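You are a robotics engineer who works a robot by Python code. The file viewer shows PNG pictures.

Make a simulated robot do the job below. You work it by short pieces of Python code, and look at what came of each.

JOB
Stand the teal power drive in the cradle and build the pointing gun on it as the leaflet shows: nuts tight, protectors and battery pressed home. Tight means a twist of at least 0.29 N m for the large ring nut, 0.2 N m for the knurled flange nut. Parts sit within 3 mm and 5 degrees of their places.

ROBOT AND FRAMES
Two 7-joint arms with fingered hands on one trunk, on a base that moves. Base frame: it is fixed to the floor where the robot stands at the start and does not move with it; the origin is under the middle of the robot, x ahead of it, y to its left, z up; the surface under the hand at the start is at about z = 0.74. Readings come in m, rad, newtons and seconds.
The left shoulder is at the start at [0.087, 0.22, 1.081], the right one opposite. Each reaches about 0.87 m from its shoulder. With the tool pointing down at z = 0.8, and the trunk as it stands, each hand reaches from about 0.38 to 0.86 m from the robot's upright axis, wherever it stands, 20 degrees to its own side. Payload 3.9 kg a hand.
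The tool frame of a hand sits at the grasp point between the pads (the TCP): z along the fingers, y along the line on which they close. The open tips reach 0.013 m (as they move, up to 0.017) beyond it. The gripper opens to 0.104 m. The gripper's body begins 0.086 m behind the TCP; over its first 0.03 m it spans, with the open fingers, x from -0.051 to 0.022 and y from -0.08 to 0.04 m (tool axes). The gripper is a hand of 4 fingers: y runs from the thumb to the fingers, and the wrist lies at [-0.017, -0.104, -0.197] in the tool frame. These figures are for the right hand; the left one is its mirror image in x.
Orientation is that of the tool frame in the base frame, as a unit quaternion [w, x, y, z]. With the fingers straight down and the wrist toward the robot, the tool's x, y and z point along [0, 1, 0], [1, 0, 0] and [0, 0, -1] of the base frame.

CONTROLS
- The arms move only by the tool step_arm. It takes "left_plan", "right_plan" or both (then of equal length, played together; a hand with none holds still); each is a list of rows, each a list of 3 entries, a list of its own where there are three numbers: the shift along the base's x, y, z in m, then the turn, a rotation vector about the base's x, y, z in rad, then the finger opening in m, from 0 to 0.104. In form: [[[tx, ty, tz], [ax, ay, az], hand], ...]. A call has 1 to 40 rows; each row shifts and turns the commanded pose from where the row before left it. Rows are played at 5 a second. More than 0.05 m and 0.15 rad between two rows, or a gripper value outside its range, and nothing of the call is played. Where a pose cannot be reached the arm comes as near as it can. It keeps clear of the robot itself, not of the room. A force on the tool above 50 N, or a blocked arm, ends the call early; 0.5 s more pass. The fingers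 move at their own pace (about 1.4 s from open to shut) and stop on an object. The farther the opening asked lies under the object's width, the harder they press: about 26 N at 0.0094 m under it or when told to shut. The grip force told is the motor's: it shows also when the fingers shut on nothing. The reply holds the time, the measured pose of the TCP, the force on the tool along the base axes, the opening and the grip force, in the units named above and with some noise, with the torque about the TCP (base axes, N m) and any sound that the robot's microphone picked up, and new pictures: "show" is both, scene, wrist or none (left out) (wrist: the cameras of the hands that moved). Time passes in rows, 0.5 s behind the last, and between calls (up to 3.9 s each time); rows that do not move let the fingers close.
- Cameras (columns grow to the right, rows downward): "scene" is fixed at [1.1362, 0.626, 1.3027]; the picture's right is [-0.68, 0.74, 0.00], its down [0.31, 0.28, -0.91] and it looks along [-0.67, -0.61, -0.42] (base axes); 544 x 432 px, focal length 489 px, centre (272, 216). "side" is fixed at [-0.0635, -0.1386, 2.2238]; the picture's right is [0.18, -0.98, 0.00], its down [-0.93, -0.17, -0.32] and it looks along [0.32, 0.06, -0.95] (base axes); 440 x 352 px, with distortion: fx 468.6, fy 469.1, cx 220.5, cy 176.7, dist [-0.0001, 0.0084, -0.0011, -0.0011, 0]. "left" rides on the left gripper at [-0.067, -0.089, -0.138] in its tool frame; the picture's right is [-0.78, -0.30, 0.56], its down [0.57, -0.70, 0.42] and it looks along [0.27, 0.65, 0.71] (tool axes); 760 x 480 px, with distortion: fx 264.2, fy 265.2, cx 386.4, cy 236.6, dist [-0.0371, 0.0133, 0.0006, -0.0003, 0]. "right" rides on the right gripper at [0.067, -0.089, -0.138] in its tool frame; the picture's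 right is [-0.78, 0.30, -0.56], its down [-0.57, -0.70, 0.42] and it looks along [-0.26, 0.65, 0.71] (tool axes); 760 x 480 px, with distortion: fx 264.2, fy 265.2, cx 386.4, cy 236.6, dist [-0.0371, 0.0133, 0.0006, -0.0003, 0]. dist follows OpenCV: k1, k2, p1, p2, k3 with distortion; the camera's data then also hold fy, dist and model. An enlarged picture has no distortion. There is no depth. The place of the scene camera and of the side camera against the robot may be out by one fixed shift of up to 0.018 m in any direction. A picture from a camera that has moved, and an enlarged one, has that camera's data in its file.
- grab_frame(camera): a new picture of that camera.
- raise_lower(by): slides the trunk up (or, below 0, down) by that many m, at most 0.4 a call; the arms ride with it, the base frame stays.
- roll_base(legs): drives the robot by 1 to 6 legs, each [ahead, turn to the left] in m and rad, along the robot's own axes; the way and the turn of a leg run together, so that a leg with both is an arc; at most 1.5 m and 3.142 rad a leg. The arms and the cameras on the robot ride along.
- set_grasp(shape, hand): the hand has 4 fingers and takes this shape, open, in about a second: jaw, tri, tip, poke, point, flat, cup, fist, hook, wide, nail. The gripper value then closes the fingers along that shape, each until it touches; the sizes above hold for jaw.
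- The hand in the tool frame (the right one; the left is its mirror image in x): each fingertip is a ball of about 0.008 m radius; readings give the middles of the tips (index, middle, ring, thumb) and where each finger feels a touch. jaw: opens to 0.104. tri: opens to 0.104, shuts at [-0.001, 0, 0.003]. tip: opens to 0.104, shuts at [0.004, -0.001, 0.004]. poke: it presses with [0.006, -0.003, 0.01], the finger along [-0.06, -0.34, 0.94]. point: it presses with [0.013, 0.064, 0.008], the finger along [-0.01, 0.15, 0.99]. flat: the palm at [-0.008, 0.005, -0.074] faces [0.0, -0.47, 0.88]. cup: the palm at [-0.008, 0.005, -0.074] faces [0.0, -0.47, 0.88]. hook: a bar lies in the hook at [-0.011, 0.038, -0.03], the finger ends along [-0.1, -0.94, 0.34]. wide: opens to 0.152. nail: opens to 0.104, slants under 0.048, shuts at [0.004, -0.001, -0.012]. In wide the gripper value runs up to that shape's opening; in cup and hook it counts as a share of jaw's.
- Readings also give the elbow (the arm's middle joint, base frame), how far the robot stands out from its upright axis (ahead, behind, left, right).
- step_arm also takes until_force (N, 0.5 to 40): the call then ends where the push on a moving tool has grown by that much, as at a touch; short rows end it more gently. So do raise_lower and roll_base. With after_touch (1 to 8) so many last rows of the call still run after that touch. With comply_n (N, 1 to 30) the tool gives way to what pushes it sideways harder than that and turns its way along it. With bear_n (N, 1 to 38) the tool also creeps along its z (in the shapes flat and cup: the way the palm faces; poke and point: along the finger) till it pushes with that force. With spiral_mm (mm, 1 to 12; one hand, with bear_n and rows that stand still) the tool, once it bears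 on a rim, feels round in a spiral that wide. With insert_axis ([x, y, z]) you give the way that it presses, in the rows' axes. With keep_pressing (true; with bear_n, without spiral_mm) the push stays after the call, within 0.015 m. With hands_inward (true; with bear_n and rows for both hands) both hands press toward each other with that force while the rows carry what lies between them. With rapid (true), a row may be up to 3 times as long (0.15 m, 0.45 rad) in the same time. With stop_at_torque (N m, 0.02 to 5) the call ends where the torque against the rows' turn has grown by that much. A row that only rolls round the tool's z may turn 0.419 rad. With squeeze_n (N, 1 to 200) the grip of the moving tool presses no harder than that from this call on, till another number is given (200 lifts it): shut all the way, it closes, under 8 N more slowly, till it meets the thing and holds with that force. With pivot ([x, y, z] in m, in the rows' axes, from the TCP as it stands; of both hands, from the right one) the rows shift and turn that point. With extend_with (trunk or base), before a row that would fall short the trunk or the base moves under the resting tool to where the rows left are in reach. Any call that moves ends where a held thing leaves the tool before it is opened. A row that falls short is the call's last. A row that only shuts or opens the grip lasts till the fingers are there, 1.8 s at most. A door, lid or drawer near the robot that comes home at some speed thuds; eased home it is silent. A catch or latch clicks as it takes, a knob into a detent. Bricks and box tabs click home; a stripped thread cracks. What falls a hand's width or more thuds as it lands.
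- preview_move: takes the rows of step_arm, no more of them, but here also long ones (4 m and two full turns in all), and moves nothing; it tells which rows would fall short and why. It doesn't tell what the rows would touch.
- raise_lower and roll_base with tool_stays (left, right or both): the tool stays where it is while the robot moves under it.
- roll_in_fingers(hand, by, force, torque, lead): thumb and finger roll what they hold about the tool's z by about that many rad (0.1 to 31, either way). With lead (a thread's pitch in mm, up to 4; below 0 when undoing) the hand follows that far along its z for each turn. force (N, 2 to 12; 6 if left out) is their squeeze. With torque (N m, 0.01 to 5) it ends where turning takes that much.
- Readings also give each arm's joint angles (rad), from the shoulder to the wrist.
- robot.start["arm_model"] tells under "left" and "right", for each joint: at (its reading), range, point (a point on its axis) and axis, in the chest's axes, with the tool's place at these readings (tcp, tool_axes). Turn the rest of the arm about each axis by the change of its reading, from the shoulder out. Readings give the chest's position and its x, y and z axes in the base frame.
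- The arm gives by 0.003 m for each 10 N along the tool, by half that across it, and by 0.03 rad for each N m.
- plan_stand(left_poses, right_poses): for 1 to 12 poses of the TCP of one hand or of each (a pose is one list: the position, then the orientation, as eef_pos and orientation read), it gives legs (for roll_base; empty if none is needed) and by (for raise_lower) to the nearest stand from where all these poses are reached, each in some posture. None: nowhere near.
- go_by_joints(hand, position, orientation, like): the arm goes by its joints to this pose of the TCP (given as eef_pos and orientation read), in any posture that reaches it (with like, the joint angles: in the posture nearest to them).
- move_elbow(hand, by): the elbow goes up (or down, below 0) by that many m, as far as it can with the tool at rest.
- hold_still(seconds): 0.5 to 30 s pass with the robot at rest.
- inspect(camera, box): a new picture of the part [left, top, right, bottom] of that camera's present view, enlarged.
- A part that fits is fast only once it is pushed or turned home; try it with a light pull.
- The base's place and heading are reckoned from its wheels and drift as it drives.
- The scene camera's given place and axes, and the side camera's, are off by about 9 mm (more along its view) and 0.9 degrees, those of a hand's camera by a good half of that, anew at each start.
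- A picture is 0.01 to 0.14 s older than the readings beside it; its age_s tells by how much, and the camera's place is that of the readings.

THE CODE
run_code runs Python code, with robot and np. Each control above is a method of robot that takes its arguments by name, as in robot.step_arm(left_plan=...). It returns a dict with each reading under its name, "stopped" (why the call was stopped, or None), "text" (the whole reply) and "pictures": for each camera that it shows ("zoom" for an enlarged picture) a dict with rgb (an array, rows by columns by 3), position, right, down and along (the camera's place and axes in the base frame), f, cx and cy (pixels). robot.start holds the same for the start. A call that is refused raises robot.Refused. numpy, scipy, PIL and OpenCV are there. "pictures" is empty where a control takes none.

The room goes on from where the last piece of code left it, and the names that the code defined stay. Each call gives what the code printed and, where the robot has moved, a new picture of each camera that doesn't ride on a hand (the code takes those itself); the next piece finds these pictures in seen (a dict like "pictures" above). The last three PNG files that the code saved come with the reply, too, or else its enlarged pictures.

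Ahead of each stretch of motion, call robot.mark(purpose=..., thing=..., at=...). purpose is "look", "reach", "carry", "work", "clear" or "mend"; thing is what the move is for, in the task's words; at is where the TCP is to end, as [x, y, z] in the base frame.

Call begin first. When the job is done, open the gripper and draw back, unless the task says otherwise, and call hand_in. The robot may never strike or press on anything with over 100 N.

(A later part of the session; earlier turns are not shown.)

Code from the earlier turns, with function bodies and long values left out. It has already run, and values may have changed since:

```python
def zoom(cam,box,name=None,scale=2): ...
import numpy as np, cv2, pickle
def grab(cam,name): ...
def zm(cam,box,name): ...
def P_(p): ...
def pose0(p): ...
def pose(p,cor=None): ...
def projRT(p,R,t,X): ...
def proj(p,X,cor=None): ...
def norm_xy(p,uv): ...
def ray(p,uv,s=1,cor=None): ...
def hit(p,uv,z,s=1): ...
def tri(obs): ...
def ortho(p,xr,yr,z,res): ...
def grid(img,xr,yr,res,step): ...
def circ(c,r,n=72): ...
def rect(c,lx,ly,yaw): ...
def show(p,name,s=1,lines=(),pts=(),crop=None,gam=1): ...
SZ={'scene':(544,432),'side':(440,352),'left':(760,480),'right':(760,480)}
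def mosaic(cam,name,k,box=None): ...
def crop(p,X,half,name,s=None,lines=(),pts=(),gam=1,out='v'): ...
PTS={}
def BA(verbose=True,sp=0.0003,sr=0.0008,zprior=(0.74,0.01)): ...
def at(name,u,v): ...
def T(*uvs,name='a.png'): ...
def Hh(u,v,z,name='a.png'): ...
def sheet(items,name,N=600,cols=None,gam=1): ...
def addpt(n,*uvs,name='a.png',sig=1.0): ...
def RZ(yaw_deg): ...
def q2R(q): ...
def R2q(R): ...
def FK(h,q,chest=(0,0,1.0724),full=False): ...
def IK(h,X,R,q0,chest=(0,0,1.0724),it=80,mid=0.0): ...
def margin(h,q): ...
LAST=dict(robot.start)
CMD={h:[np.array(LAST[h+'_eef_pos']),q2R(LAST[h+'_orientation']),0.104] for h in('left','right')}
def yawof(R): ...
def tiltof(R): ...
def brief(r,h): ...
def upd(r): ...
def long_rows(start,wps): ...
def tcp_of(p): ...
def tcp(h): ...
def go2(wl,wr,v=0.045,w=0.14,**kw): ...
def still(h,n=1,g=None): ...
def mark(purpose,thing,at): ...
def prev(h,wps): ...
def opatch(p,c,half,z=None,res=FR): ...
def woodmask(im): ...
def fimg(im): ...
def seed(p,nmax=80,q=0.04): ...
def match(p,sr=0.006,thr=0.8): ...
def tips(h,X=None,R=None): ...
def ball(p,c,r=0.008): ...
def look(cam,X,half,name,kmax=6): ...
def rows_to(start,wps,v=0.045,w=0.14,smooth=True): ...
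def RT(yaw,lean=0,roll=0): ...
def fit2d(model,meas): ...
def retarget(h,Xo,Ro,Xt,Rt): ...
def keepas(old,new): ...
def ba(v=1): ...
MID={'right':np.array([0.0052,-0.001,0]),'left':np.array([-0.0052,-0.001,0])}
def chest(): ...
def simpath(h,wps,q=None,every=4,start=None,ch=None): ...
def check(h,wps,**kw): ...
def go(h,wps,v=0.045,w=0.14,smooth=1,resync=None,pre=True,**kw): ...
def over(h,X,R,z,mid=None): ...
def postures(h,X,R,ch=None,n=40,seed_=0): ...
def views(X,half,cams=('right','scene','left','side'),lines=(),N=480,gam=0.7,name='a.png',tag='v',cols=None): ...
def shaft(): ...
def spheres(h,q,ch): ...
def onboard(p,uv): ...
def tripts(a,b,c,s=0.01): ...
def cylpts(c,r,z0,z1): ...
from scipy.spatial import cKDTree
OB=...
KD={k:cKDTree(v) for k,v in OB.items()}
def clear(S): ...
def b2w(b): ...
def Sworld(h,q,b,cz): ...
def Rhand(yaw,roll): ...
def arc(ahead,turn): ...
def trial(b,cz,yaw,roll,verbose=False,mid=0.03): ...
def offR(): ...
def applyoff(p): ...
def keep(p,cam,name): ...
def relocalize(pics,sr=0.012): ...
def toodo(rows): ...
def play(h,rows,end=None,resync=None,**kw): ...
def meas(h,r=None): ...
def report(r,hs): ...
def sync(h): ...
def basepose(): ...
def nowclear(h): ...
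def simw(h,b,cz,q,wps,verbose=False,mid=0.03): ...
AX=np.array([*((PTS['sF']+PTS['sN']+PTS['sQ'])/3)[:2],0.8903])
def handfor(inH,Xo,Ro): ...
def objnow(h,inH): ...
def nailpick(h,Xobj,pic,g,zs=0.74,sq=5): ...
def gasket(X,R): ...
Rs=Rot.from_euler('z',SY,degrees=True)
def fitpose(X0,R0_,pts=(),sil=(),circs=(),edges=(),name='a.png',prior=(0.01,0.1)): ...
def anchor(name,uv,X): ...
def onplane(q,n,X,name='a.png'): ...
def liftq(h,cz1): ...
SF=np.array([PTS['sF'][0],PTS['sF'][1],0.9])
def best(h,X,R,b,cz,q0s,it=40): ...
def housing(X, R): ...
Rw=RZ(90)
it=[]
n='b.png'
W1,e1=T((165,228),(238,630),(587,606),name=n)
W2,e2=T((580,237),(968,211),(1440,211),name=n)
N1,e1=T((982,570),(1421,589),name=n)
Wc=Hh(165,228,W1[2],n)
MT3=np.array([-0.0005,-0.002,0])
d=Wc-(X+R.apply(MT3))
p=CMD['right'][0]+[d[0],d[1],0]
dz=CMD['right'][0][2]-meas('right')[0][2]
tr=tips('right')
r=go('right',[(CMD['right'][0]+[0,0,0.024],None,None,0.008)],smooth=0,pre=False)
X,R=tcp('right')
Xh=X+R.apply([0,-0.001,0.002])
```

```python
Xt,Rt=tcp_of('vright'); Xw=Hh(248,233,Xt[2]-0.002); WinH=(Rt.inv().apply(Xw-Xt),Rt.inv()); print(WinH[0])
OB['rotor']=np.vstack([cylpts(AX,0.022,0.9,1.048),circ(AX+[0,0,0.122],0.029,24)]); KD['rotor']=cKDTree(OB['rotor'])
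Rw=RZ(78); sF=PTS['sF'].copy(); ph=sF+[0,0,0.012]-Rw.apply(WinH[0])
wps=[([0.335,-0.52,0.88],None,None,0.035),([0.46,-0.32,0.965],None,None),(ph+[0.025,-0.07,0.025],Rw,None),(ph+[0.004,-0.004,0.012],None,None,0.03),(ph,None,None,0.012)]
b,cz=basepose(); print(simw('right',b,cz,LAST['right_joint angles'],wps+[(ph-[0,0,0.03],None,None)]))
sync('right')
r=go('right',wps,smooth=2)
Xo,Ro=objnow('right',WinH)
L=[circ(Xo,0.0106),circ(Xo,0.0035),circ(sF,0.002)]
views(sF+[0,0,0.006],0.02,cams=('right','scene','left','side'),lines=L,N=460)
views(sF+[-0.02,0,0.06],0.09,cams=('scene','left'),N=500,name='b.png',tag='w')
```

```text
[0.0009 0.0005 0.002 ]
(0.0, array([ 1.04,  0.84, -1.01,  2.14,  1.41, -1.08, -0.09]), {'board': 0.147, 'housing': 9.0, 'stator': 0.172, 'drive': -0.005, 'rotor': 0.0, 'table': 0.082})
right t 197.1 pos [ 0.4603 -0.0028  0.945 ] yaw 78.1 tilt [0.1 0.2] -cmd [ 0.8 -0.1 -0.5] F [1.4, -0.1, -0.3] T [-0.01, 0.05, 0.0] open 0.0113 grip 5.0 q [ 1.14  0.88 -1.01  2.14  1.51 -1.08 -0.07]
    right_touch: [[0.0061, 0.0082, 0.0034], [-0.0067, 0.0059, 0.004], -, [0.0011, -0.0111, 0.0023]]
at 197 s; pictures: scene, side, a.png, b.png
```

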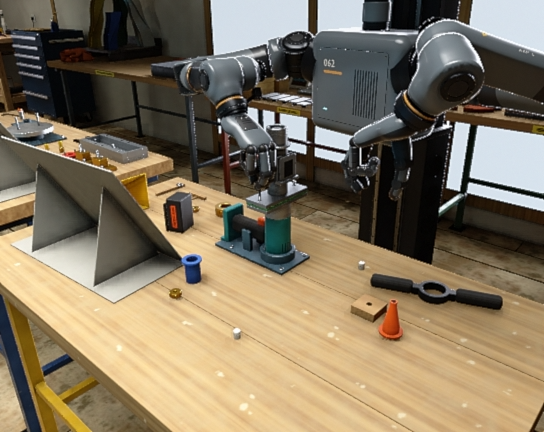

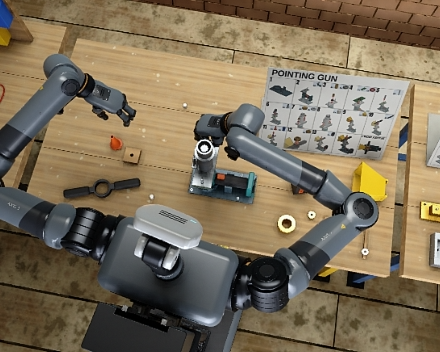

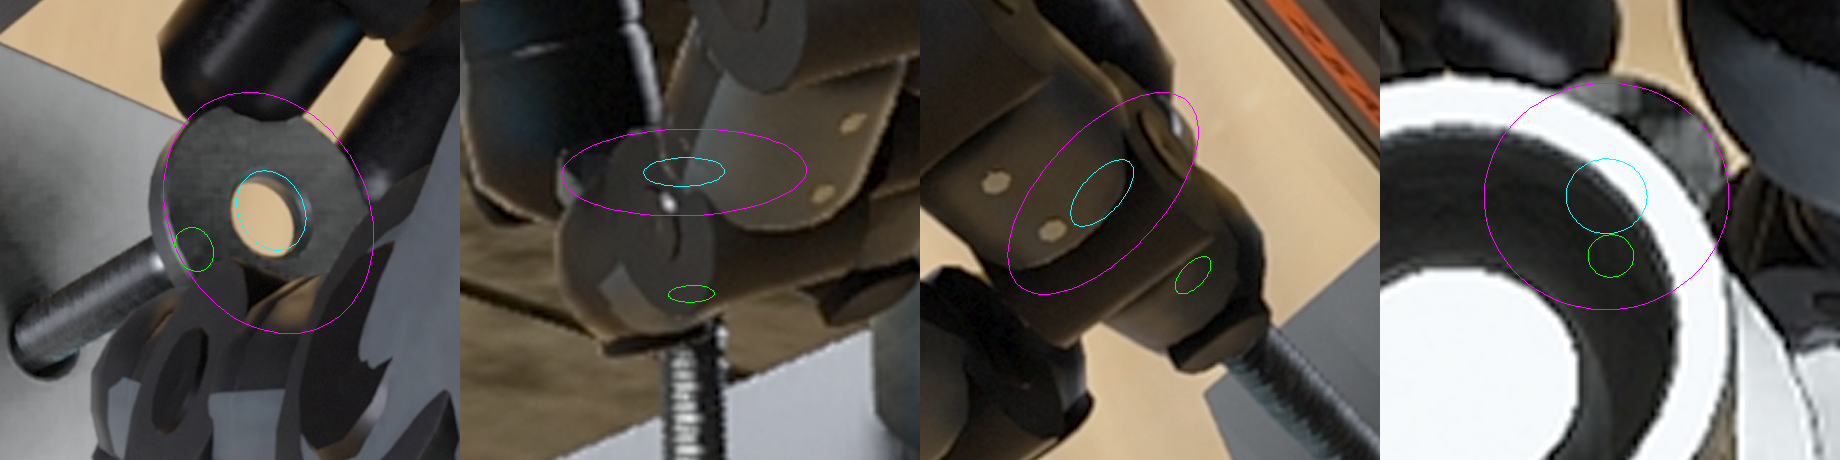

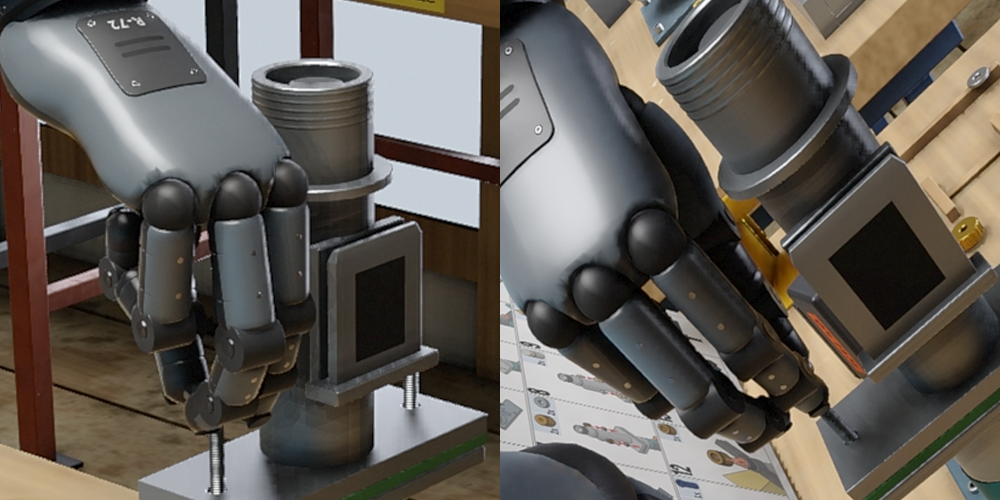

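```python
Xw,Rw=objnow('right',WinH); print(Xw, tcp('right')[0], yawof(tcp('right')[1]))
sF=np.array(PTS['sF'])
L=[circ(Xw,0.0105),circ(sF,0.003)]
views(sF+[0,0,0.005],0.03,lines=L,N=460,cols=2)
print([k for k in LAST.keys()])
print(LAST.get('text','')[:1500])
```

```text
[ 0.4595 -0.0018  0.943 ] [ 0.4602 -0.0025  0.945 ] 78.09743974490848
['stopped', 'text', 'clock', 'left_eef_pos', 'left_orientation', 'left_contact_force', 'left_wrist_torque', 'left_opening', 'left_gripper_force', 'left_shape', 'left_fingertips', 'left_joint angles', 'left_elbow', 'right_eef_pos', 'right_orientation', 'right_contact_force', 'right_wrist_torque', 'right_opening', 'right_gripper_force', 'right_shape', 'right_fingertips', 'right_joint angles', 'right_elbow', 'trunk travel left (down, up)', 'robot x, y, heading', 'stands out', 'chest position', 'chest axes', 'pictures', 'arm_model', "left joints allow a turn about the tool's z of", 'left_mean force', 'left_touch', 'right_mean force', 'stopped in row 3 (left hand)', 'stopped in row 12 (left hand)', "right joints allow a turn about the tool's z of", 'right hand out of reach, approached as far as the arm can', 'right_touch', 'stopped in row 6 (right hand)', 'stopped in row 7 (right hand)', 'stopped in row 10 (right hand)', 'stopped in row 11 (left hand)', 'stopped in row 6 (left hand)', 'stopped in row 15 (left hand)', 'stopped in row 14 (right hand)', 'stopped in row 8 (right hand)', 'stopped in row 13 (left hand)', 'stopped in row 18 (right hand)']
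clock: 197.1
left_eef_pos: [0.4597, 0.2677, 1.0005]
left_orientation: [0.0, 1.0, 0.0, -0.001]
left_contact_force: [-0.3, 0.0, -0.2]
left_wrist_torque: [0.01, 0.01, -0.02]
left_opening: 0.045
left_gripper_force: 0.2
left_shape: tri
left_fingertips: [[-0.0098, 0.0308, 0.0036], [0.0111, 0.0307, 0.004], [0.0299, -0.007, -0.0535], [0.0001, -0.0305, 0.0029]]
left_joint angles: [-0.138, 1.511, 0.44, 2.114, 2.19, -1.454, -0.88]
left_elbow: [0.1594, 0.5076, 1.1217]
right_eef_pos: [0.4604, -0.0035, 0.9449]
right_orientation: [0.0, 0.103, 0.995, 0.003]
right_contact_force: [1.4, -0.1, -0.3]
right_wrist_torque: [-0.01, 0.05, 0.0]
right_opening: 0.0113
right_gripper_force: 5.0
right_shape: tri
right_fingertips: [[0.0077, 0.0133, 0.0036], [-0.011, 0.0112, 0.0033], [-0.03, -0.0049, -0.0637], [-0.0002, -0.0182, 0.0027]]
right_touch: [[0.0061, 0.0082, 0.0034], [-0.0067, 0.0059, 0.004], -, [0.0011, -0.0111, 0.0023]]
right_joint angles: [1.143, 0.878, -1.007, 2.143, 1.508, -1.075, -0.07]
right_elbow: [0.2784, -0.4089, 1.0948]
right joints allow a turn about the tool's z of: [2.967, -3.142]
trunk travel left (down, up): [-0.585, 0.355]
robot x, y, heading: [0.0031, 0.0073, -0.143]
stands out: [0.502, 0.236, 0.579, 0.445]
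chest position: [0.0064, 0.0101, 1.1314]
chest axes: [[0.9898, -0.1422, -0.0001], [0.1422, 0.9898, -0.0001], [0.0002, 0.0001, 1.0]]
at 197 s; pictures: a.png
```

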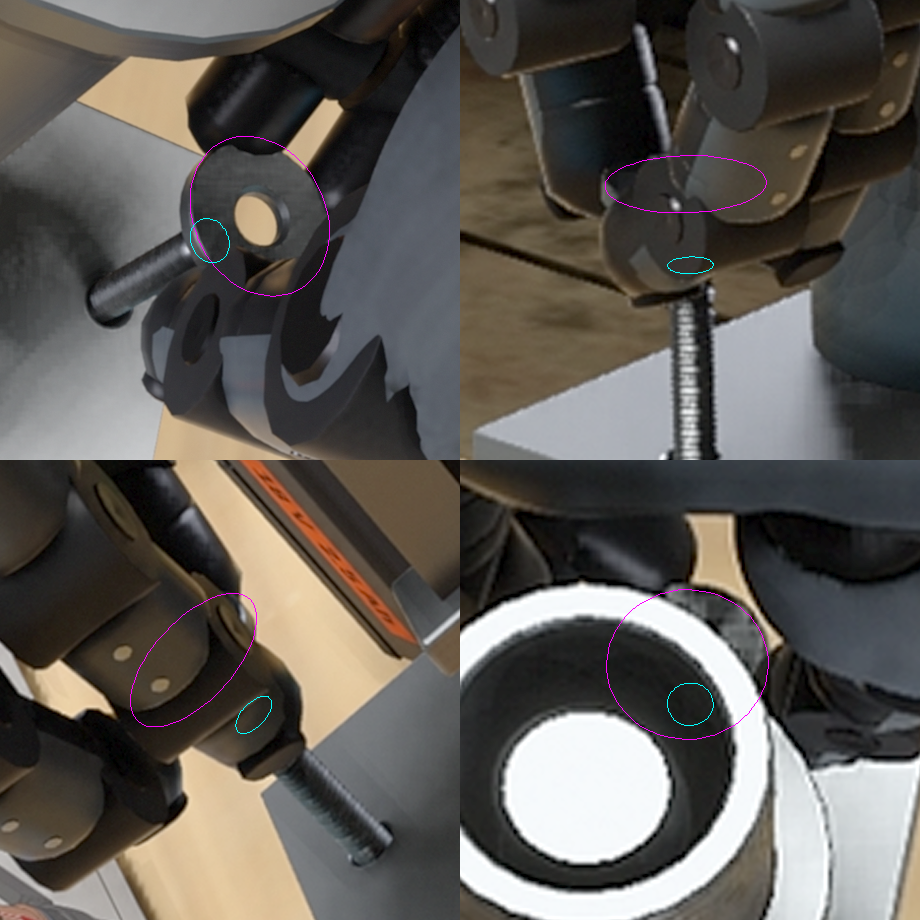

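```python
for uv,z in [((261,218),0.943),((110,304),0.9025),((186,256),0.923)]:
    print(uv,Hh(*uv,z))
p,_=at('a.png',200,200); R_,t_=pose(p); print(t_)
d=sF-t_; d[2]=0; d/=np.linalg.norm(d); n=np.array([-d[1],d[0],0]); print(d,n)
print((Hh(261,218,0.943)-sF)@n,(Hh(110,304,0.9025)-sF)@n,(Hh(186,256,0.923)-sF)@n)
print(Hh(693,380,0.912),Hh(692,300,0.926))
```

```text
(261, 218) [ 0.4594 -0.0022  0.943 ]
(110, 304) [ 0.4589 -0.003   0.9025]
(186, 256) [ 0.4597 -0.0013  0.923 ]
[ 0.3798 -0.0815  1.089 ]
[0.7048 0.7094 0.    ] [-0.7094  0.7048  0.    ]
-0.0005988209072735474 -0.0008197380774332213 -0.00014656489596054066
[ 0.453  -0.0078  0.912 ] [ 0.4576 -0.0031  0.926 ]
at 197 s; pictures: none, as the robot has not moved
```

```python
p=CMD['right'][0].copy(); p[:2]+=[-0.0005,0.0]
mark('carry','washer',[p[0],p[1],0.911])
r=go('right',[([p[0],p[1],0.939],None,None,0.006),([p[0],p[1],0.928],None,None,0.003)],smooth=0,until_force=3,pre=False)
print(r['stopped'],r['right_eef_pos'],r['right_contact_force'],r['right_opening'])
Xw,Rw=objnow('right',WinH)
views(sF,0.03,lines=[circ(Xw,0.0105),circ(sF,0.003)],N=460,cols=2)
```

```text
right t 198.8 pos [ 0.4584 -0.0014  0.9283] yaw 77.7 tilt [ 0.2 -0. ] -cmd [-0.6  1.3  0.3] F [0.5, 0.2, -0.1] T [0.03, 0.02, -0.02] open 0.0113 grip 5.3 q [ 1.12  0.88 -1.05  2.15  1.46 -1.04 -0.06]
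    right_touch: [[0.0063, 0.008, 0.0048], [-0.0072, 0.0065, 0.0043], -, [0.0006, -0.0109, 0.0028]]
None [0.4587, -0.0011, 0.9281] [0.5, 0.2, -0.1] 0.0113
at 199 s; pictures: scene, side, a.png
```

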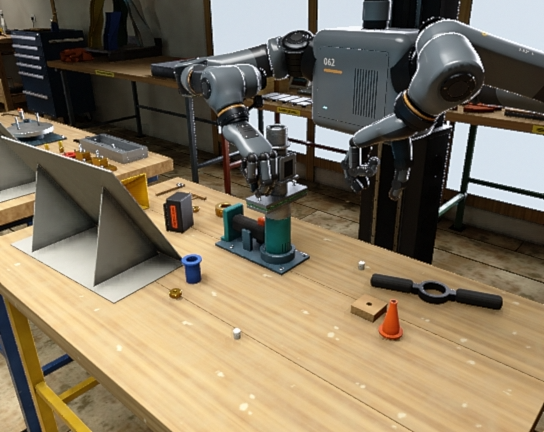

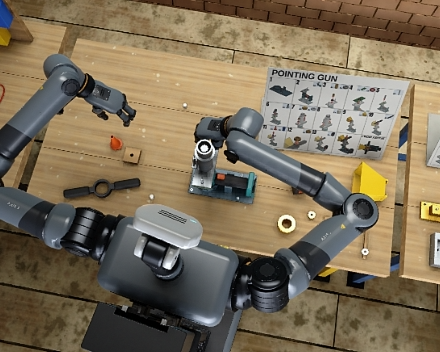

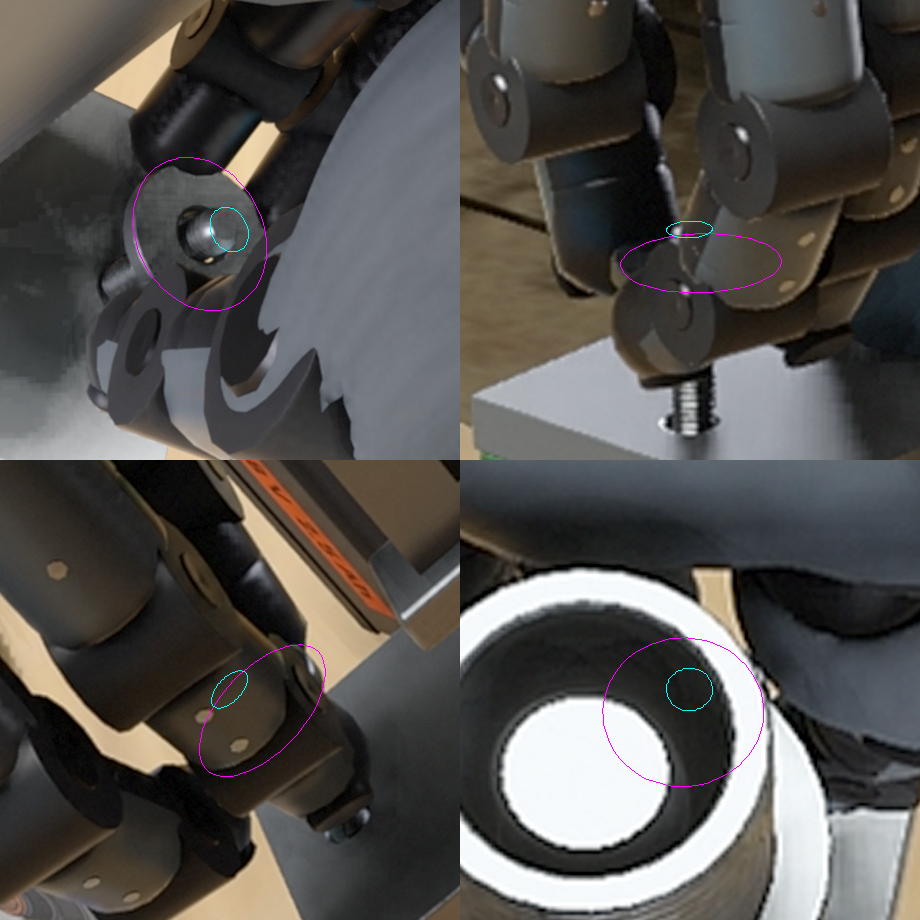

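```python
p=CMD['right'][0].copy()
r=go('right',[([p[0],p[1],0.9145],None,None,0.004)],smooth=0,until_force=2.5,pre=False)
print(r['stopped'])
Xw,Rw=objnow('right',WinH)
views(sF+[0,0,-0.01],0.045,lines=[circ(Xw,0.0105),circ(sF,0.003)],N=460,cols=2)
```

```text
right t 200.4 pos [ 0.4584 -0.0027  0.9179] yaw 77.8 tilt [0.2 0.1] -cmd [-0.6  0.1  3.4] F [-0.3, -0.4, 0.8] T [0.0, 0.0, -0.03] open 0.0113 grip 4.7 q [ 1.11  0.87 -1.07  2.15  1.44 -1.03 -0.07]
    right_touch: [[0.0059, 0.0081, 0.0047], [-0.0073, 0.0056, 0.004], -, [0.0017, -0.0123, 0.0045]] | stopped in row 4 (right hand): the force on the tool changed by as much as was asked
stopped in row 4 (right hand): the force on the tool changed by as much as was asked; the commanded pose now lies on the row's line, as far along as the tool got
at 200 s; pictures: scene, side, a.png
```

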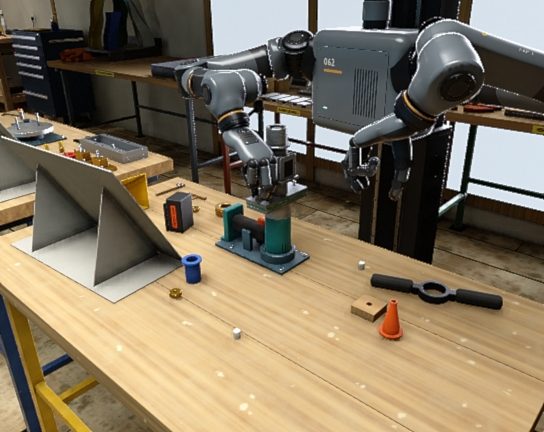

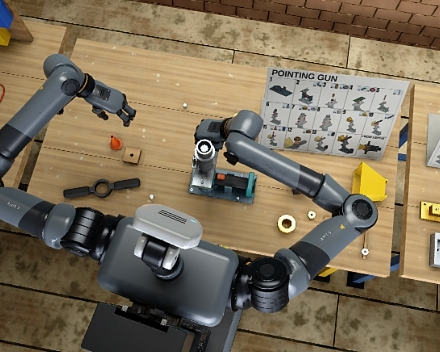

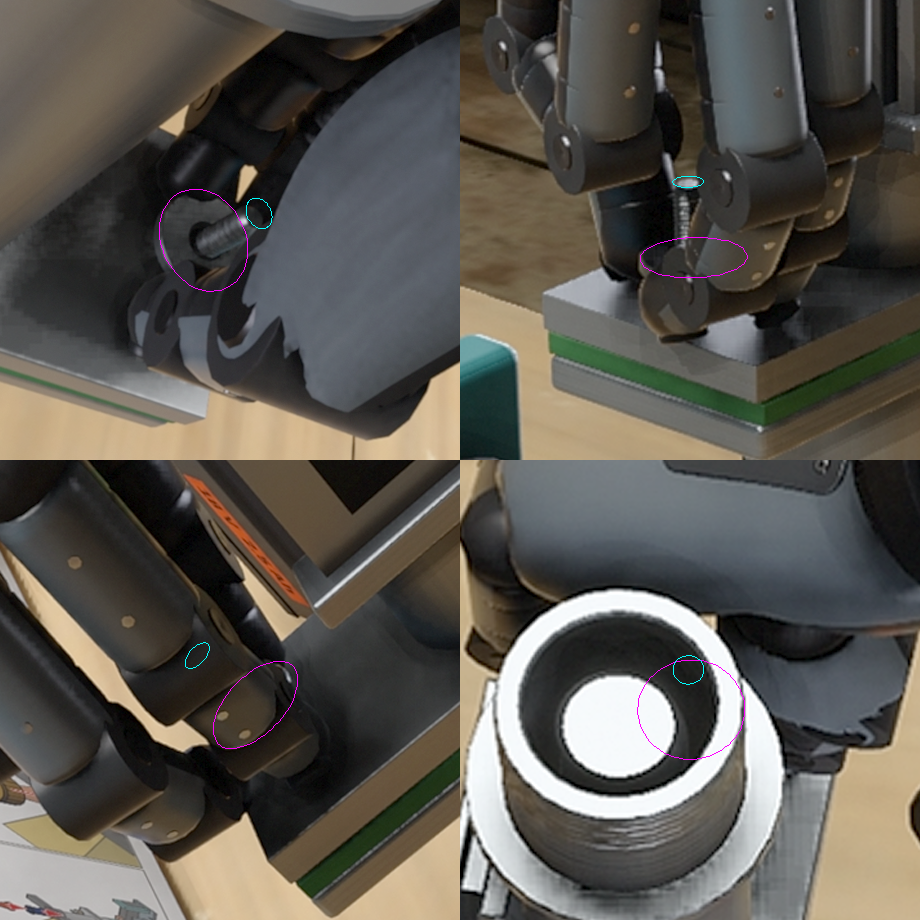

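```python
sync('right')
p=CMD['right'][0].copy()
wps=[([p[0]+0.002,p[1],0.935],None,0.028,0.012),([0.472,-0.006,0.97],None,0.03),([0.478,-0.07,1.0],RZ(84),0.035),([0.46,-0.22,1.0],RZ(90),0.04)]
b=basepose(); print(b)
print(simw('right',b,LAST['chest position'][2],LAST['right_joint angles'],wps))
print(check('right',wps))
print({k:v for k,v in OB.items()} if isinstance(OB,dict) and len(str(OB))<2000 else {k:np.shape(v) for k,v in OB.items()})
```

```text
((np.float64(0.005798999540428426), np.float64(0.011345389616747794), np.float64(-0.14307734568727173)), np.float64(1.1329))
Traceback (most recent call last):
  File "code106", line 5, in <module>
    print(simw('right',b,LAST['chest position'][2],LAST['right_joint angles'],wps))
          ~~~~^^^^^^^^^^^^^^^^^^^^^^^^^^^^^^^^^^^^^^^^^^^^^^^^^^^^^^^^^^^^^^^^^^^^
  File "code60", line 4, in simw
    Rb_,tb=b2w(b); ch=np.array([0,0,cz]); q=np.array(q); X,Rm=FK(h,q,ch)
           ~~~^^^
  File "code51", line 23, in b2w
    Rb=Rot.from_euler('z',b[2]); return Rb,np.array([b[0],b[1],0])
                          ~^^^
IndexError: tuple index out of range
at 200 s; pictures: none, as the robot has not moved
```

```python
def sw(h,wps,**kw):
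    b,cz=basepose(); return simw(h,b,cz,LAST[h+'_joint angles'],wps,**kw)
print(sw('right',wps))
print(check('right',wps))
print({k:np.shape(v) for k,v in OB.items()})
print(MID)
```

```text
(0.0, array([ 0.93,  1.32, -0.61,  2.01,  2.11, -1.38, -0.82]), {'board': 0.171, 'housing': 9.0, 'stator': 0.182, 'drive': 0.003, 'rotor': 0.002, 'table': 0.196})
True
{'board': (3187, 3), 'housing': (208, 3), 'stator': (78, 3), 'drive': (273, 3), 'rotor': (220, 3)}
{'right': array([ 0.0052, -0.001 ,  0.    ]), 'left': array([-0.0052, -0.001 ,  0.    ])}
at 200 s; pictures: scene, side
```

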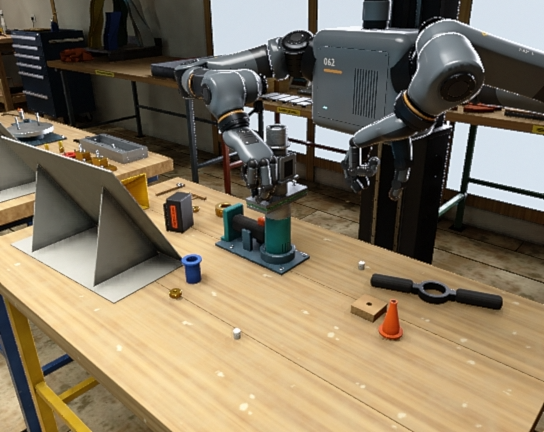

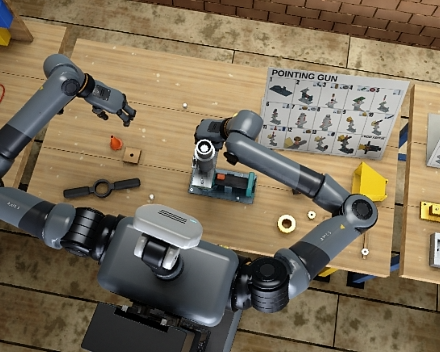

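```python
mark('clear','washer',[0.46,-0.22,1.0])
p=CMD['right'][0].copy()
r=play('right',still('right',1,0.026))
r=go('right',wps)
print(r['stopped'])
views(sF+[0,0,-0.015],0.04,lines=[circ(sF+[0,0,-0.026],0.0105),circ(sF,0.003)],N=460,cols=2)
```

```text
right t 201.9 pos [ 0.4582 -0.0028  0.9179] yaw 77.8 tilt [0.2 0.1] -cmd [-0.2 -0.1  0. ] F [-0.3, -0.3, 1.7] T [0.02, 0.03, 0.03] open 0.0267 grip 0.0 q [ 1.11  0.87 -1.07  2.15  1.44 -1.03 -0.07]
    right_mean force: [0.13, -0.1, 0.73] | right_touch: [-, -, -, [0.0044, -0.0284, 0.0126]]
right t 204.4 pos [ 0.46   -0.2193  0.9971] yaw 89.9 tilt [ 0.  -0.1] -cmd [-0.   0.7 -2.9] F [0.3, 0.5, -0.4] T [-0.04, 0.03, 0.02] open 0.0378 grip 0.0 q [ 0.96  1.34 -0.64  2.02  2.13 -1.36 -0.82]
None
at 204 s; pictures: scene, side, a.png
```

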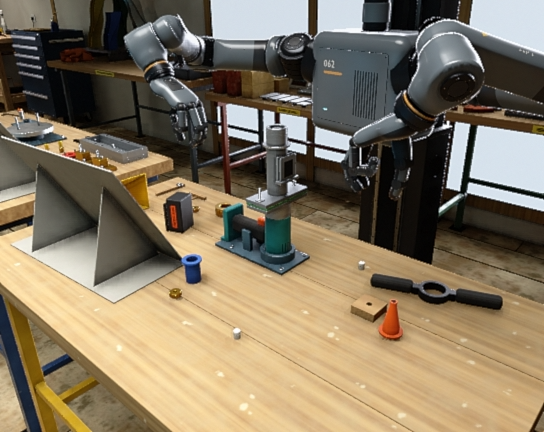

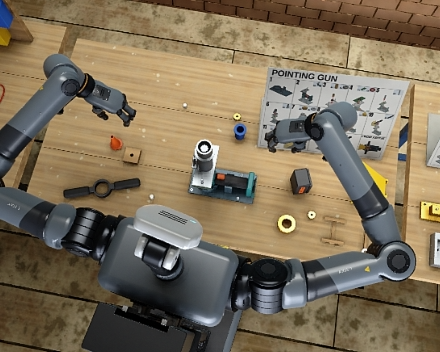

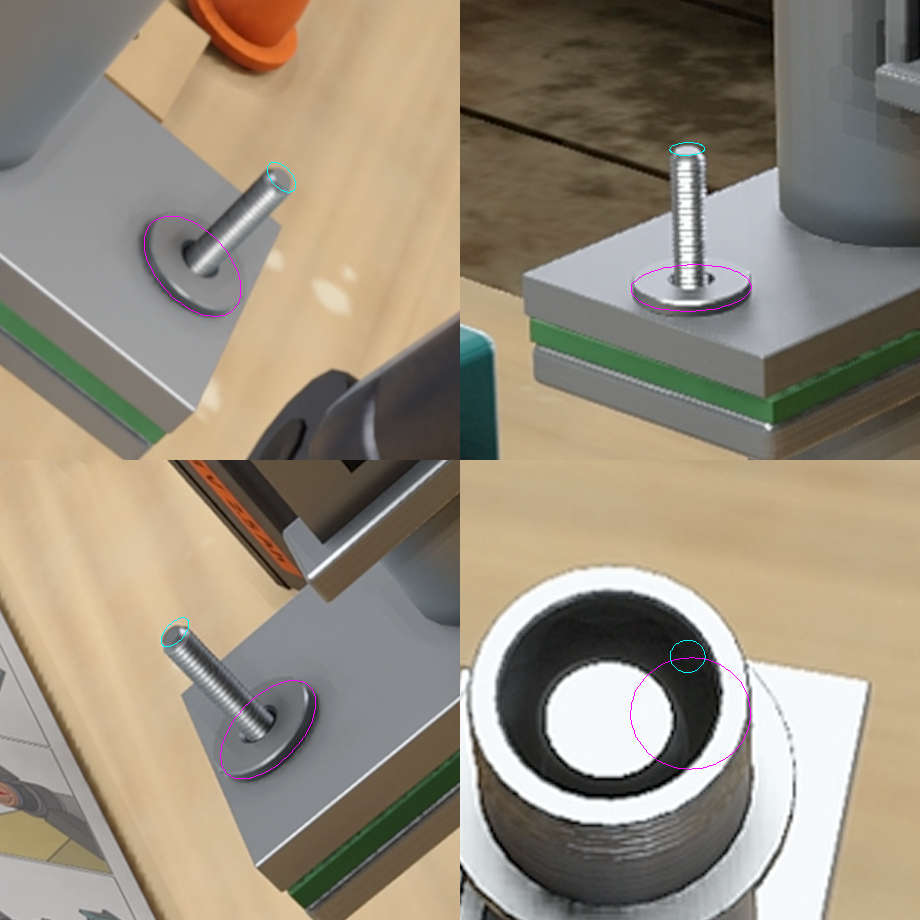

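```python
print(N1)
Xn=np.array([0.6523,-0.060,0.7528])
views(Xn+[0,0,-0.005],0.03,lines=[circ(Xn,0.0125),circ(Xn-[0,0,0.0128],0.008)],N=460,cols=2)
```

```text
[ 0.6523 -0.06    0.7528]
at 204 s; pictures: a.png
```

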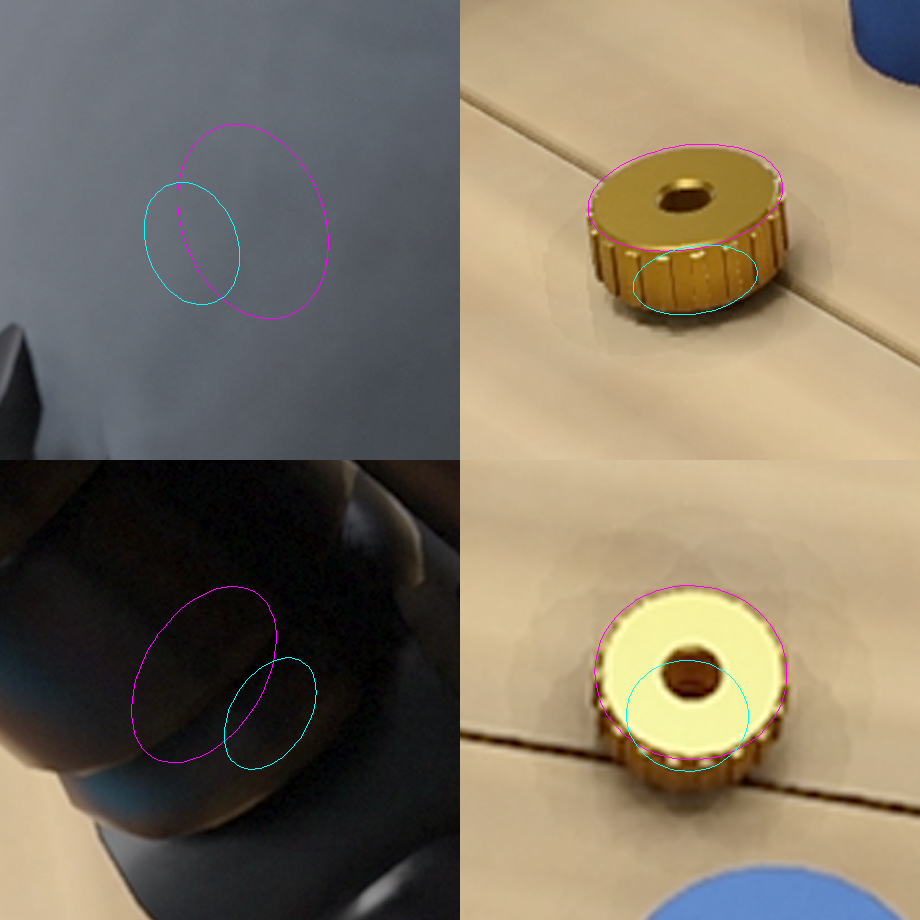

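```python
for yw in (-60,-70,-80,-90):
  for yp in (-80,-90):
    R=RZ(yw); Xt=N1-R.apply(MID['left']); 
    Rp=RZ(yp); Xp=sF-Rp.apply(MID['left'])
    w1=[([0.58,0.12,0.93],RZ((yw-90)/2),0.036),([Xt[0],Xt[1]+0.01,0.82],R,0.036),([Xt[0],Xt[1],0.736],R,0.036)]
    w2=w1+[([Xt[0],Xt[1]+0.005,0.83],R,0.02),([0.56,-0.0,0.95],Rp,0.02),([Xp[0]+0.02,Xp[1],0.955],Rp,0.02),([Xp[0],Xp[1],0.945],Rp,0.02),([Xp[0],Xp[1],0.902],Rp,0.02)]
    print(yw,yp,sw('left',w1)); print('      ',sw('left',w2))
```

```text
-60 -80 (0.0, array([ 0.88,  0.54, -1.02,  1.33,  1.07, -0.82, -0.07]), {'board': 0.052, 'housing': 9.0, 'stator': 0.036, 'drive': 0.014, 'rotor': 0.062, 'table': 0.006})
       (0.0, array([ 0.75,  1.11, -0.79,  2.32,  1.34, -1.07, -0.01]), {'board': 0.043, 'housing': 9.0, 'stator': 0.036, 'drive': -0.004, 'rotor': 0.006, 'table': 0.006})
-60 -90 (0.0, array([ 0.88,  0.54, -1.02,  1.33,  1.07, -0.82, -0.07]), {'board': 0.052, 'housing': 9.0, 'stator': 0.036, 'drive': 0.014, 'rotor': 0.062, 'table': 0.006})
       (0.0, array([ 0.79,  1.09, -0.79,  2.25,  1.5 , -1.1 , -0.24]), {'board': 0.043, 'housing': 9.0, 'stator': 0.036, 'drive': -0.006, 'rotor': 0.009, 'table': 0.006})
-70 -80 (0.0, array([ 0.91,  0.51, -0.98,  1.25,  1.26, -0.87, -0.38]), {'board': 0.047, 'housing': 9.0, 'stator': 0.035, 'drive': 0.034, 'rotor': 0.074, 'table': 0.006})
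       (0.0, array([ 0.74,  1.1 , -0.78,  2.32,  1.34, -1.08, -0.01]), {'board': 0.039, 'housing': 9.0, 'stator': 0.035, 'drive': -0.004, 'rotor': 0.006, 'table': 0.006})
-70 -90 (0.0, array([ 0.91,  0.51, -0.98,  1.25,  1.26, -0.87, -0.38]), {'board': 0.047, 'housing': 9.0, 'stator': 0.035, 'drive': 0.034, 'rotor': 0.074, 'table': 0.006})
       (0.0, array([ 0.78,  1.08, -0.77,  2.25,  1.49, -1.12, -0.24]), {'board': 0.039, 'housing': 9.0, 'stator': 0.035, 'drive': -0.006, 'rotor': 0.009, 'table': 0.006})
-80 -80 (0.0, array([ 0.95,  0.47, -0.94,  1.14,  1.41, -0.95, -0.67]), {'board': 0.042, 'housing': 9.0, 'stator': 0.032, 'drive': 0.047, 'rotor': 0.081, 'table': 0.006})
       (0.0, array([ 0.74,  1.1 , -0.78,  2.32,  1.34, -1.08, -0.01]), {'board': 0.035, 'housing': 9.0, 'stator': 0.032, 'drive': -0.004, 'rotor': 0.006, 'table': 0.006})
-80 -90 (0.0, array([ 0.95,  0.47, -0.94,  1.14,  1.41, -0.95, -0.67]), {'board': 0.042, 'housing': 9.0, 'stator': 0.032, 'drive': 0.047, 'rotor': 0.081, 'table': 0.006})
       (0.0, array([ 0.77,  1.07, -0.77,  2.25,  1.49, -1.12, -0.24]), {'board': 0.035, 'housing': 9.0, 'stator': 0.032, 'drive': -0.006, 'rotor': 0.009, 'table': 0.006})
-90 -80 (0.0, array([ 1.  ,  0.4 , -0.91,  0.98,  1.52, -1.06, -0.94]), {'board': 0.038, 'housing': 9.0, 'stator': 0.027, 'drive': 0.059, 'rotor': 0.083, 'table': 0.006})
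       (0.0, array([ 0.74,  1.1 , -0.78,  2.32,  1.34, -1.08, -0.01]), {'board': 0.031, 'housing': 9.0, 'stator': 0.027, 'drive': -0.004, 'rotor': 0.006, 'table': 0.006})
-90 -90 (0.0, array([ 1.  ,  0.4 , -0.91,  0.98,  1.52, -1.06, -0.94]), {'board': 0.038, 'housing': 9.0, 'stator': 0.027, 'drive': 0.059, 'rotor': 0.083, 'table': 0.006})
       (0.0, array([ 0.77,  1.07, -0.77,  2.25,  1.49, -1.12, -0.24]), {'board': 0.031, 'housing': 9.0, 'stator': 0.027, 'drive': -0.006, 'rotor': 0.009, 'table': 0.006})
at 204 s; pictures: none, as the robot has not moved
```

```python
R=RZ(-80); Xt=N1-R.apply(MID['left'])
mark('reach','knurled flange nut',[Xt[0],Xt[1],0.736])
upd(robot.set_grasp(shape='nail',hand='left')); CMD['left'][2]=0.104
w1=[([0.58,0.12,0.93],RZ(-85),0.05),([Xt[0]-0.003,Xt[1]+0.012,0.82],R,0.036),([Xt[0],Xt[1],0.765],R,0.036,0.025)]
print(check('left',w1))
r=go('left',w1)
views(N1+[0,0,0.005],0.035,cams=('left','scene','side'),lines=[circ(N1,0.0125)]+[ball(seen['scene'],c) for c in tips('left')[[0,3]]],N=460)
print(tips('left'))
```

```text
True
left t 208.7 pos [ 0.6554 -0.0609  0.7651] yaw -80.1 tilt [-0.1  0.1] -cmd [-2.2 -0.8  0.1] F [0.0, -0.3, 0.1] T [-0.02, -0.01, 0.0] open 0.0361 grip 0.0 q [ 0.95  0.5  -0.9   1.22  1.38 -1.   -0.61]
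Traceback (most recent call last):
  File "code111", line 7, in <module>
    views(N1+[0,0,0.005],0.035,cams=('left','scene','side'),lines=[circ(N1,0.0125)]+[ball(seen['scene'],c) for c in tips('left')[[0,3]]],N=460)
                                                                                     ~~~~^^^^^^^^^^^^^^^^^
  File "code17", line 6, in ball
    R,t=pose(p); d=(np.array(c)-t); d/=np.linalg.norm(d); a=np.cross(d,[0,0,1.]); a/=np.linalg.norm(a); b=np.cross(d,a)
        ~~~~^^^
KeyError: 'cam'
at 209 s; pictures: scene, side
```

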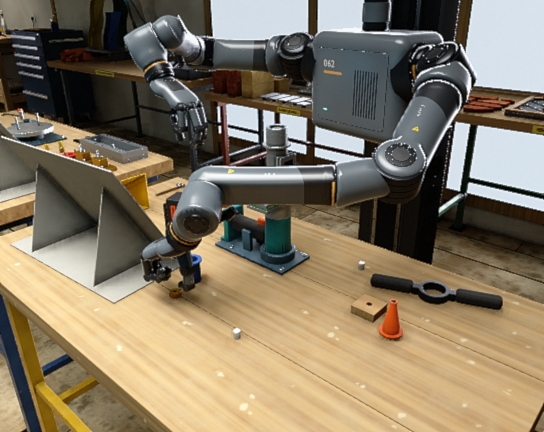

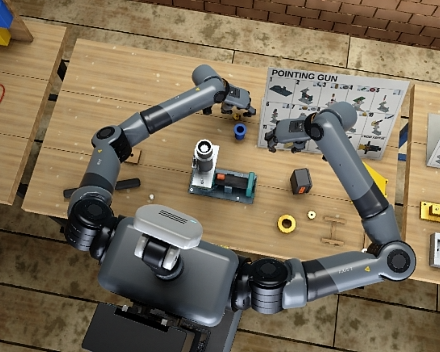

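```python
tp=tips('left'); print(tp, LAST['left_fingertips'])
views(N1+[0,0,0.005],0.04,cams=('left','scene','side'),lines=[circ(N1,0.0125),circ(tp[0],0.008),circ(tp[3],0.008)],N=500)
```

```text
[[ 0.6503 -0.0869  0.777 ]
 [ 0.6657 -0.0549  0.8109]
 [ 0.6833 -0.0485  0.8186]
 [ 0.6504 -0.0334  0.7778]] [[-0.0092, 0.0252, -0.0119], [0.0115, -0.0037, -0.0458], [0.0299, -0.007, -0.0535], [0.0001, -0.0274, -0.0126]]
at 209 s; pictures: a.png
```

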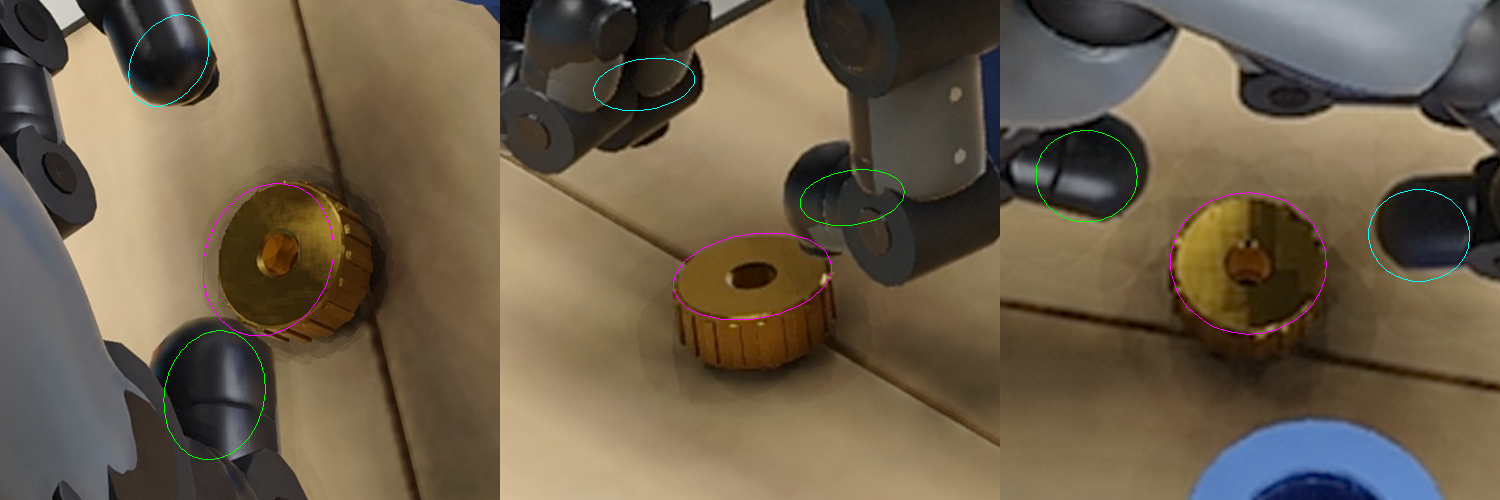

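```python
Xo=Hh(279,256,0.7528); print(Xo)
MID['left']=np.array([-0.0046,-0.001,0.]); 
mark('reach','knurled flange nut',[Xo[0]+0.0045,Xo[1],0.736])
pic=at('a.png',279,256)[0]['src']; print(pic)
r=nailpick('left',Xo,pic,0.036)
tp=tips('left'); print(tp, LAST['left_fingertips'])
views(N1+[0,0,0.0],0.035,cams=('left','scene','side'),lines=[circ(N1,0.0125),circ(tp[0],0.008),circ(tp[3],0.008)],N=500)
```

```text
[ 0.6499 -0.0595  0.7528]
vleft
offset mm [-0.4  0.7  0. ]
left t 210.9 pos [ 0.6568 -0.0608  0.7355] yaw -80.0 tilt [-0.1  0. ] -cmd [-0.5 -1.4  4.5] F [0.7, 0.0, 0.2] T [-0.02, 0.01, 0.02] open 0.036 grip 0.0 q [ 0.93  0.45 -0.91  1.14  1.38 -0.97 -0.67]
    left_touch: [[-0.0126, 0.02, -0.0042], -, -, -] | stopped in row 8 (left hand): the force on the tool changed by as much as was asked
left t 213.0 pos [ 0.6574 -0.0613  0.7349] yaw -80.0 tilt [ 0.1 -0.1] -cmd [ 0.6 -0.5 -0.6] F [-0.3, 0.4, 4.6] T [-0.01, 0.04, -0.05] open 0.0188 grip 4.9 q [ 0.93  0.45 -0.91  1.13  1.38 -0.96 -0.67]
    left_mean force: [-0.24, 0.37, 2.71] | left_touch: [[-0.0069, 0.0113, -0.0092], -, -, [-0.0044, -0.0133, -0.012]]
[[ 0.651  -0.077   0.7468]
 [ 0.6688 -0.0559  0.7893]
 [ 0.686  -0.0498  0.7956]
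 [ 0.6537 -0.0419  0.7486]] [[-0.0092, 0.015, -0.012], [0.0121, -0.0026, -0.0545], [0.0301, -0.0056, -0.0607], [-0.0004, -0.0191, -0.0138]]
at 213 s; pictures: scene, side, a.png
```

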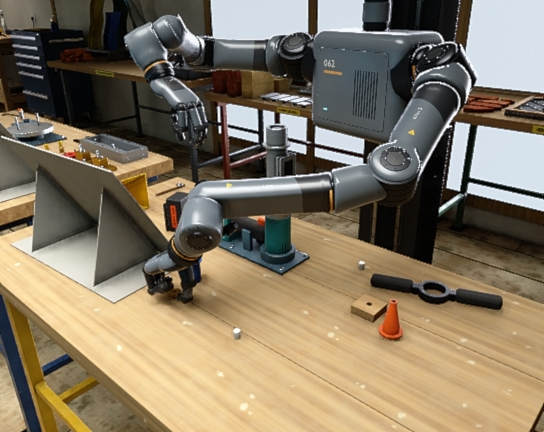

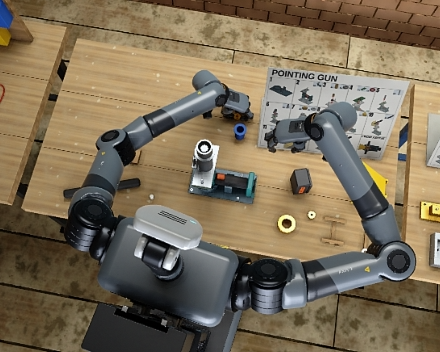

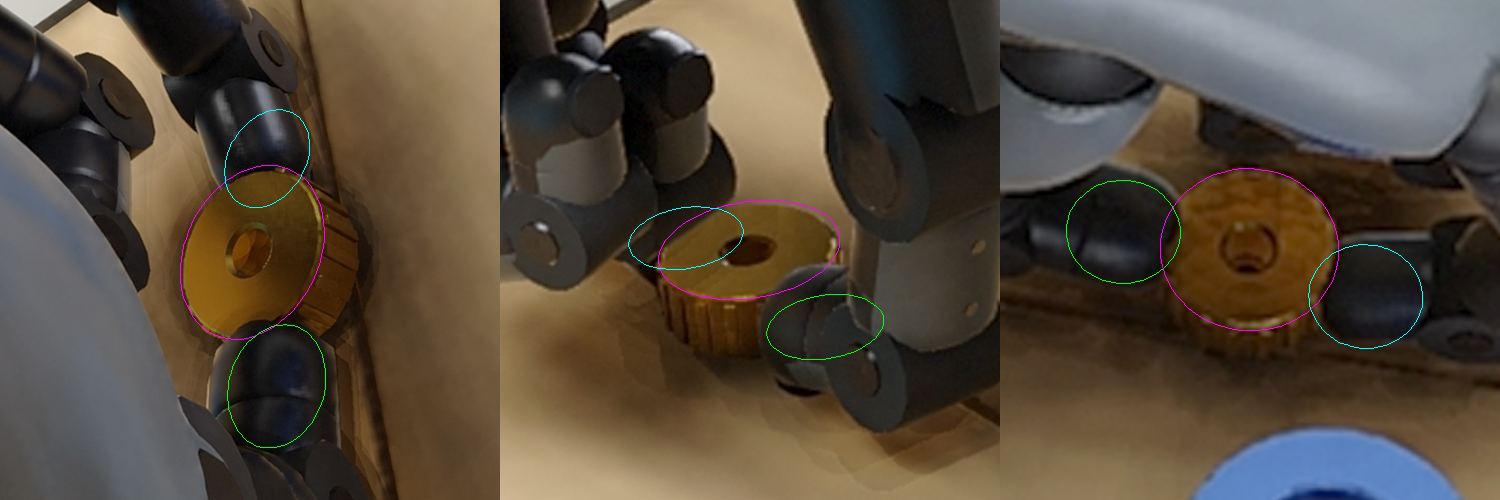

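```python
X,R=tcp('left'); NinH=(R.inv().apply(N1-X),R.inv()); print(NinH[0])
sync('left')
p=CMD['left'][0].copy()
Rp=RZ(-85); 
Xtop=sF+[0,0,0.0128+0.008]      # nut top: boss 8 mm above the stud
Xh=Xtop-Rp.apply(NinH[0]); print(Xh)
mark('carry','knurled flange nut',Xh-[0,0,0.008])
w=[([p[0],p[1],0.76],None,0.0,0.008),([p[0]-0.002,p[1]+0.008,0.83],None,0.0,0.03),([0.57,-0.005,0.945],Rp,0.0,0.04),([Xh[0]+0.03,Xh[1],Xh[2]+0.012],Rp,0.0,0.025),(Xh,Rp,0.0,0.012)]
print(sw('left',w),check('left',w))
r=go('left',w)
Xn,Rn=objnow('left',NinH)
views(sF+[0,0,0.008],0.028,cams=('left','scene','right','side'),lines=[circ(Xn,0.0125),circ(sF,0.003),circ(Xn-[0,0,0.0128],0.006)],N=500,cols=2)
```

```text
[-0.005  -0.0015 -0.018 ]
[ 0.4639 -0.0031  0.9342]
(0.0, array([ 0.8 ,  1.09, -0.71,  2.3 ,  1.48, -1.15, -0.1 ]), {'board': 0.036, 'housing': 9.0, 'stator': 0.032, 'drive': 0.011, 'rotor': 0.011, 'table': 0.011}) True
left t 217.2 pos [ 0.4636 -0.0022  0.9338] yaw -85.1 tilt [-0.3 -0. ] -cmd [-0.3  1.  -0.4] F [1.1, 0.2, -0.3] T [0.0, 0.02, -0.01] open 0.0181 grip 5.3 q [ 0.73  1.03 -0.64  2.29  1.45 -1.22 -0.11]
    left_touch: [[-0.0058, 0.0095, -0.0112], -, -, [-0.0032, -0.0133, -0.0124]]
at 217 s; pictures: scene, side, a.png
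```

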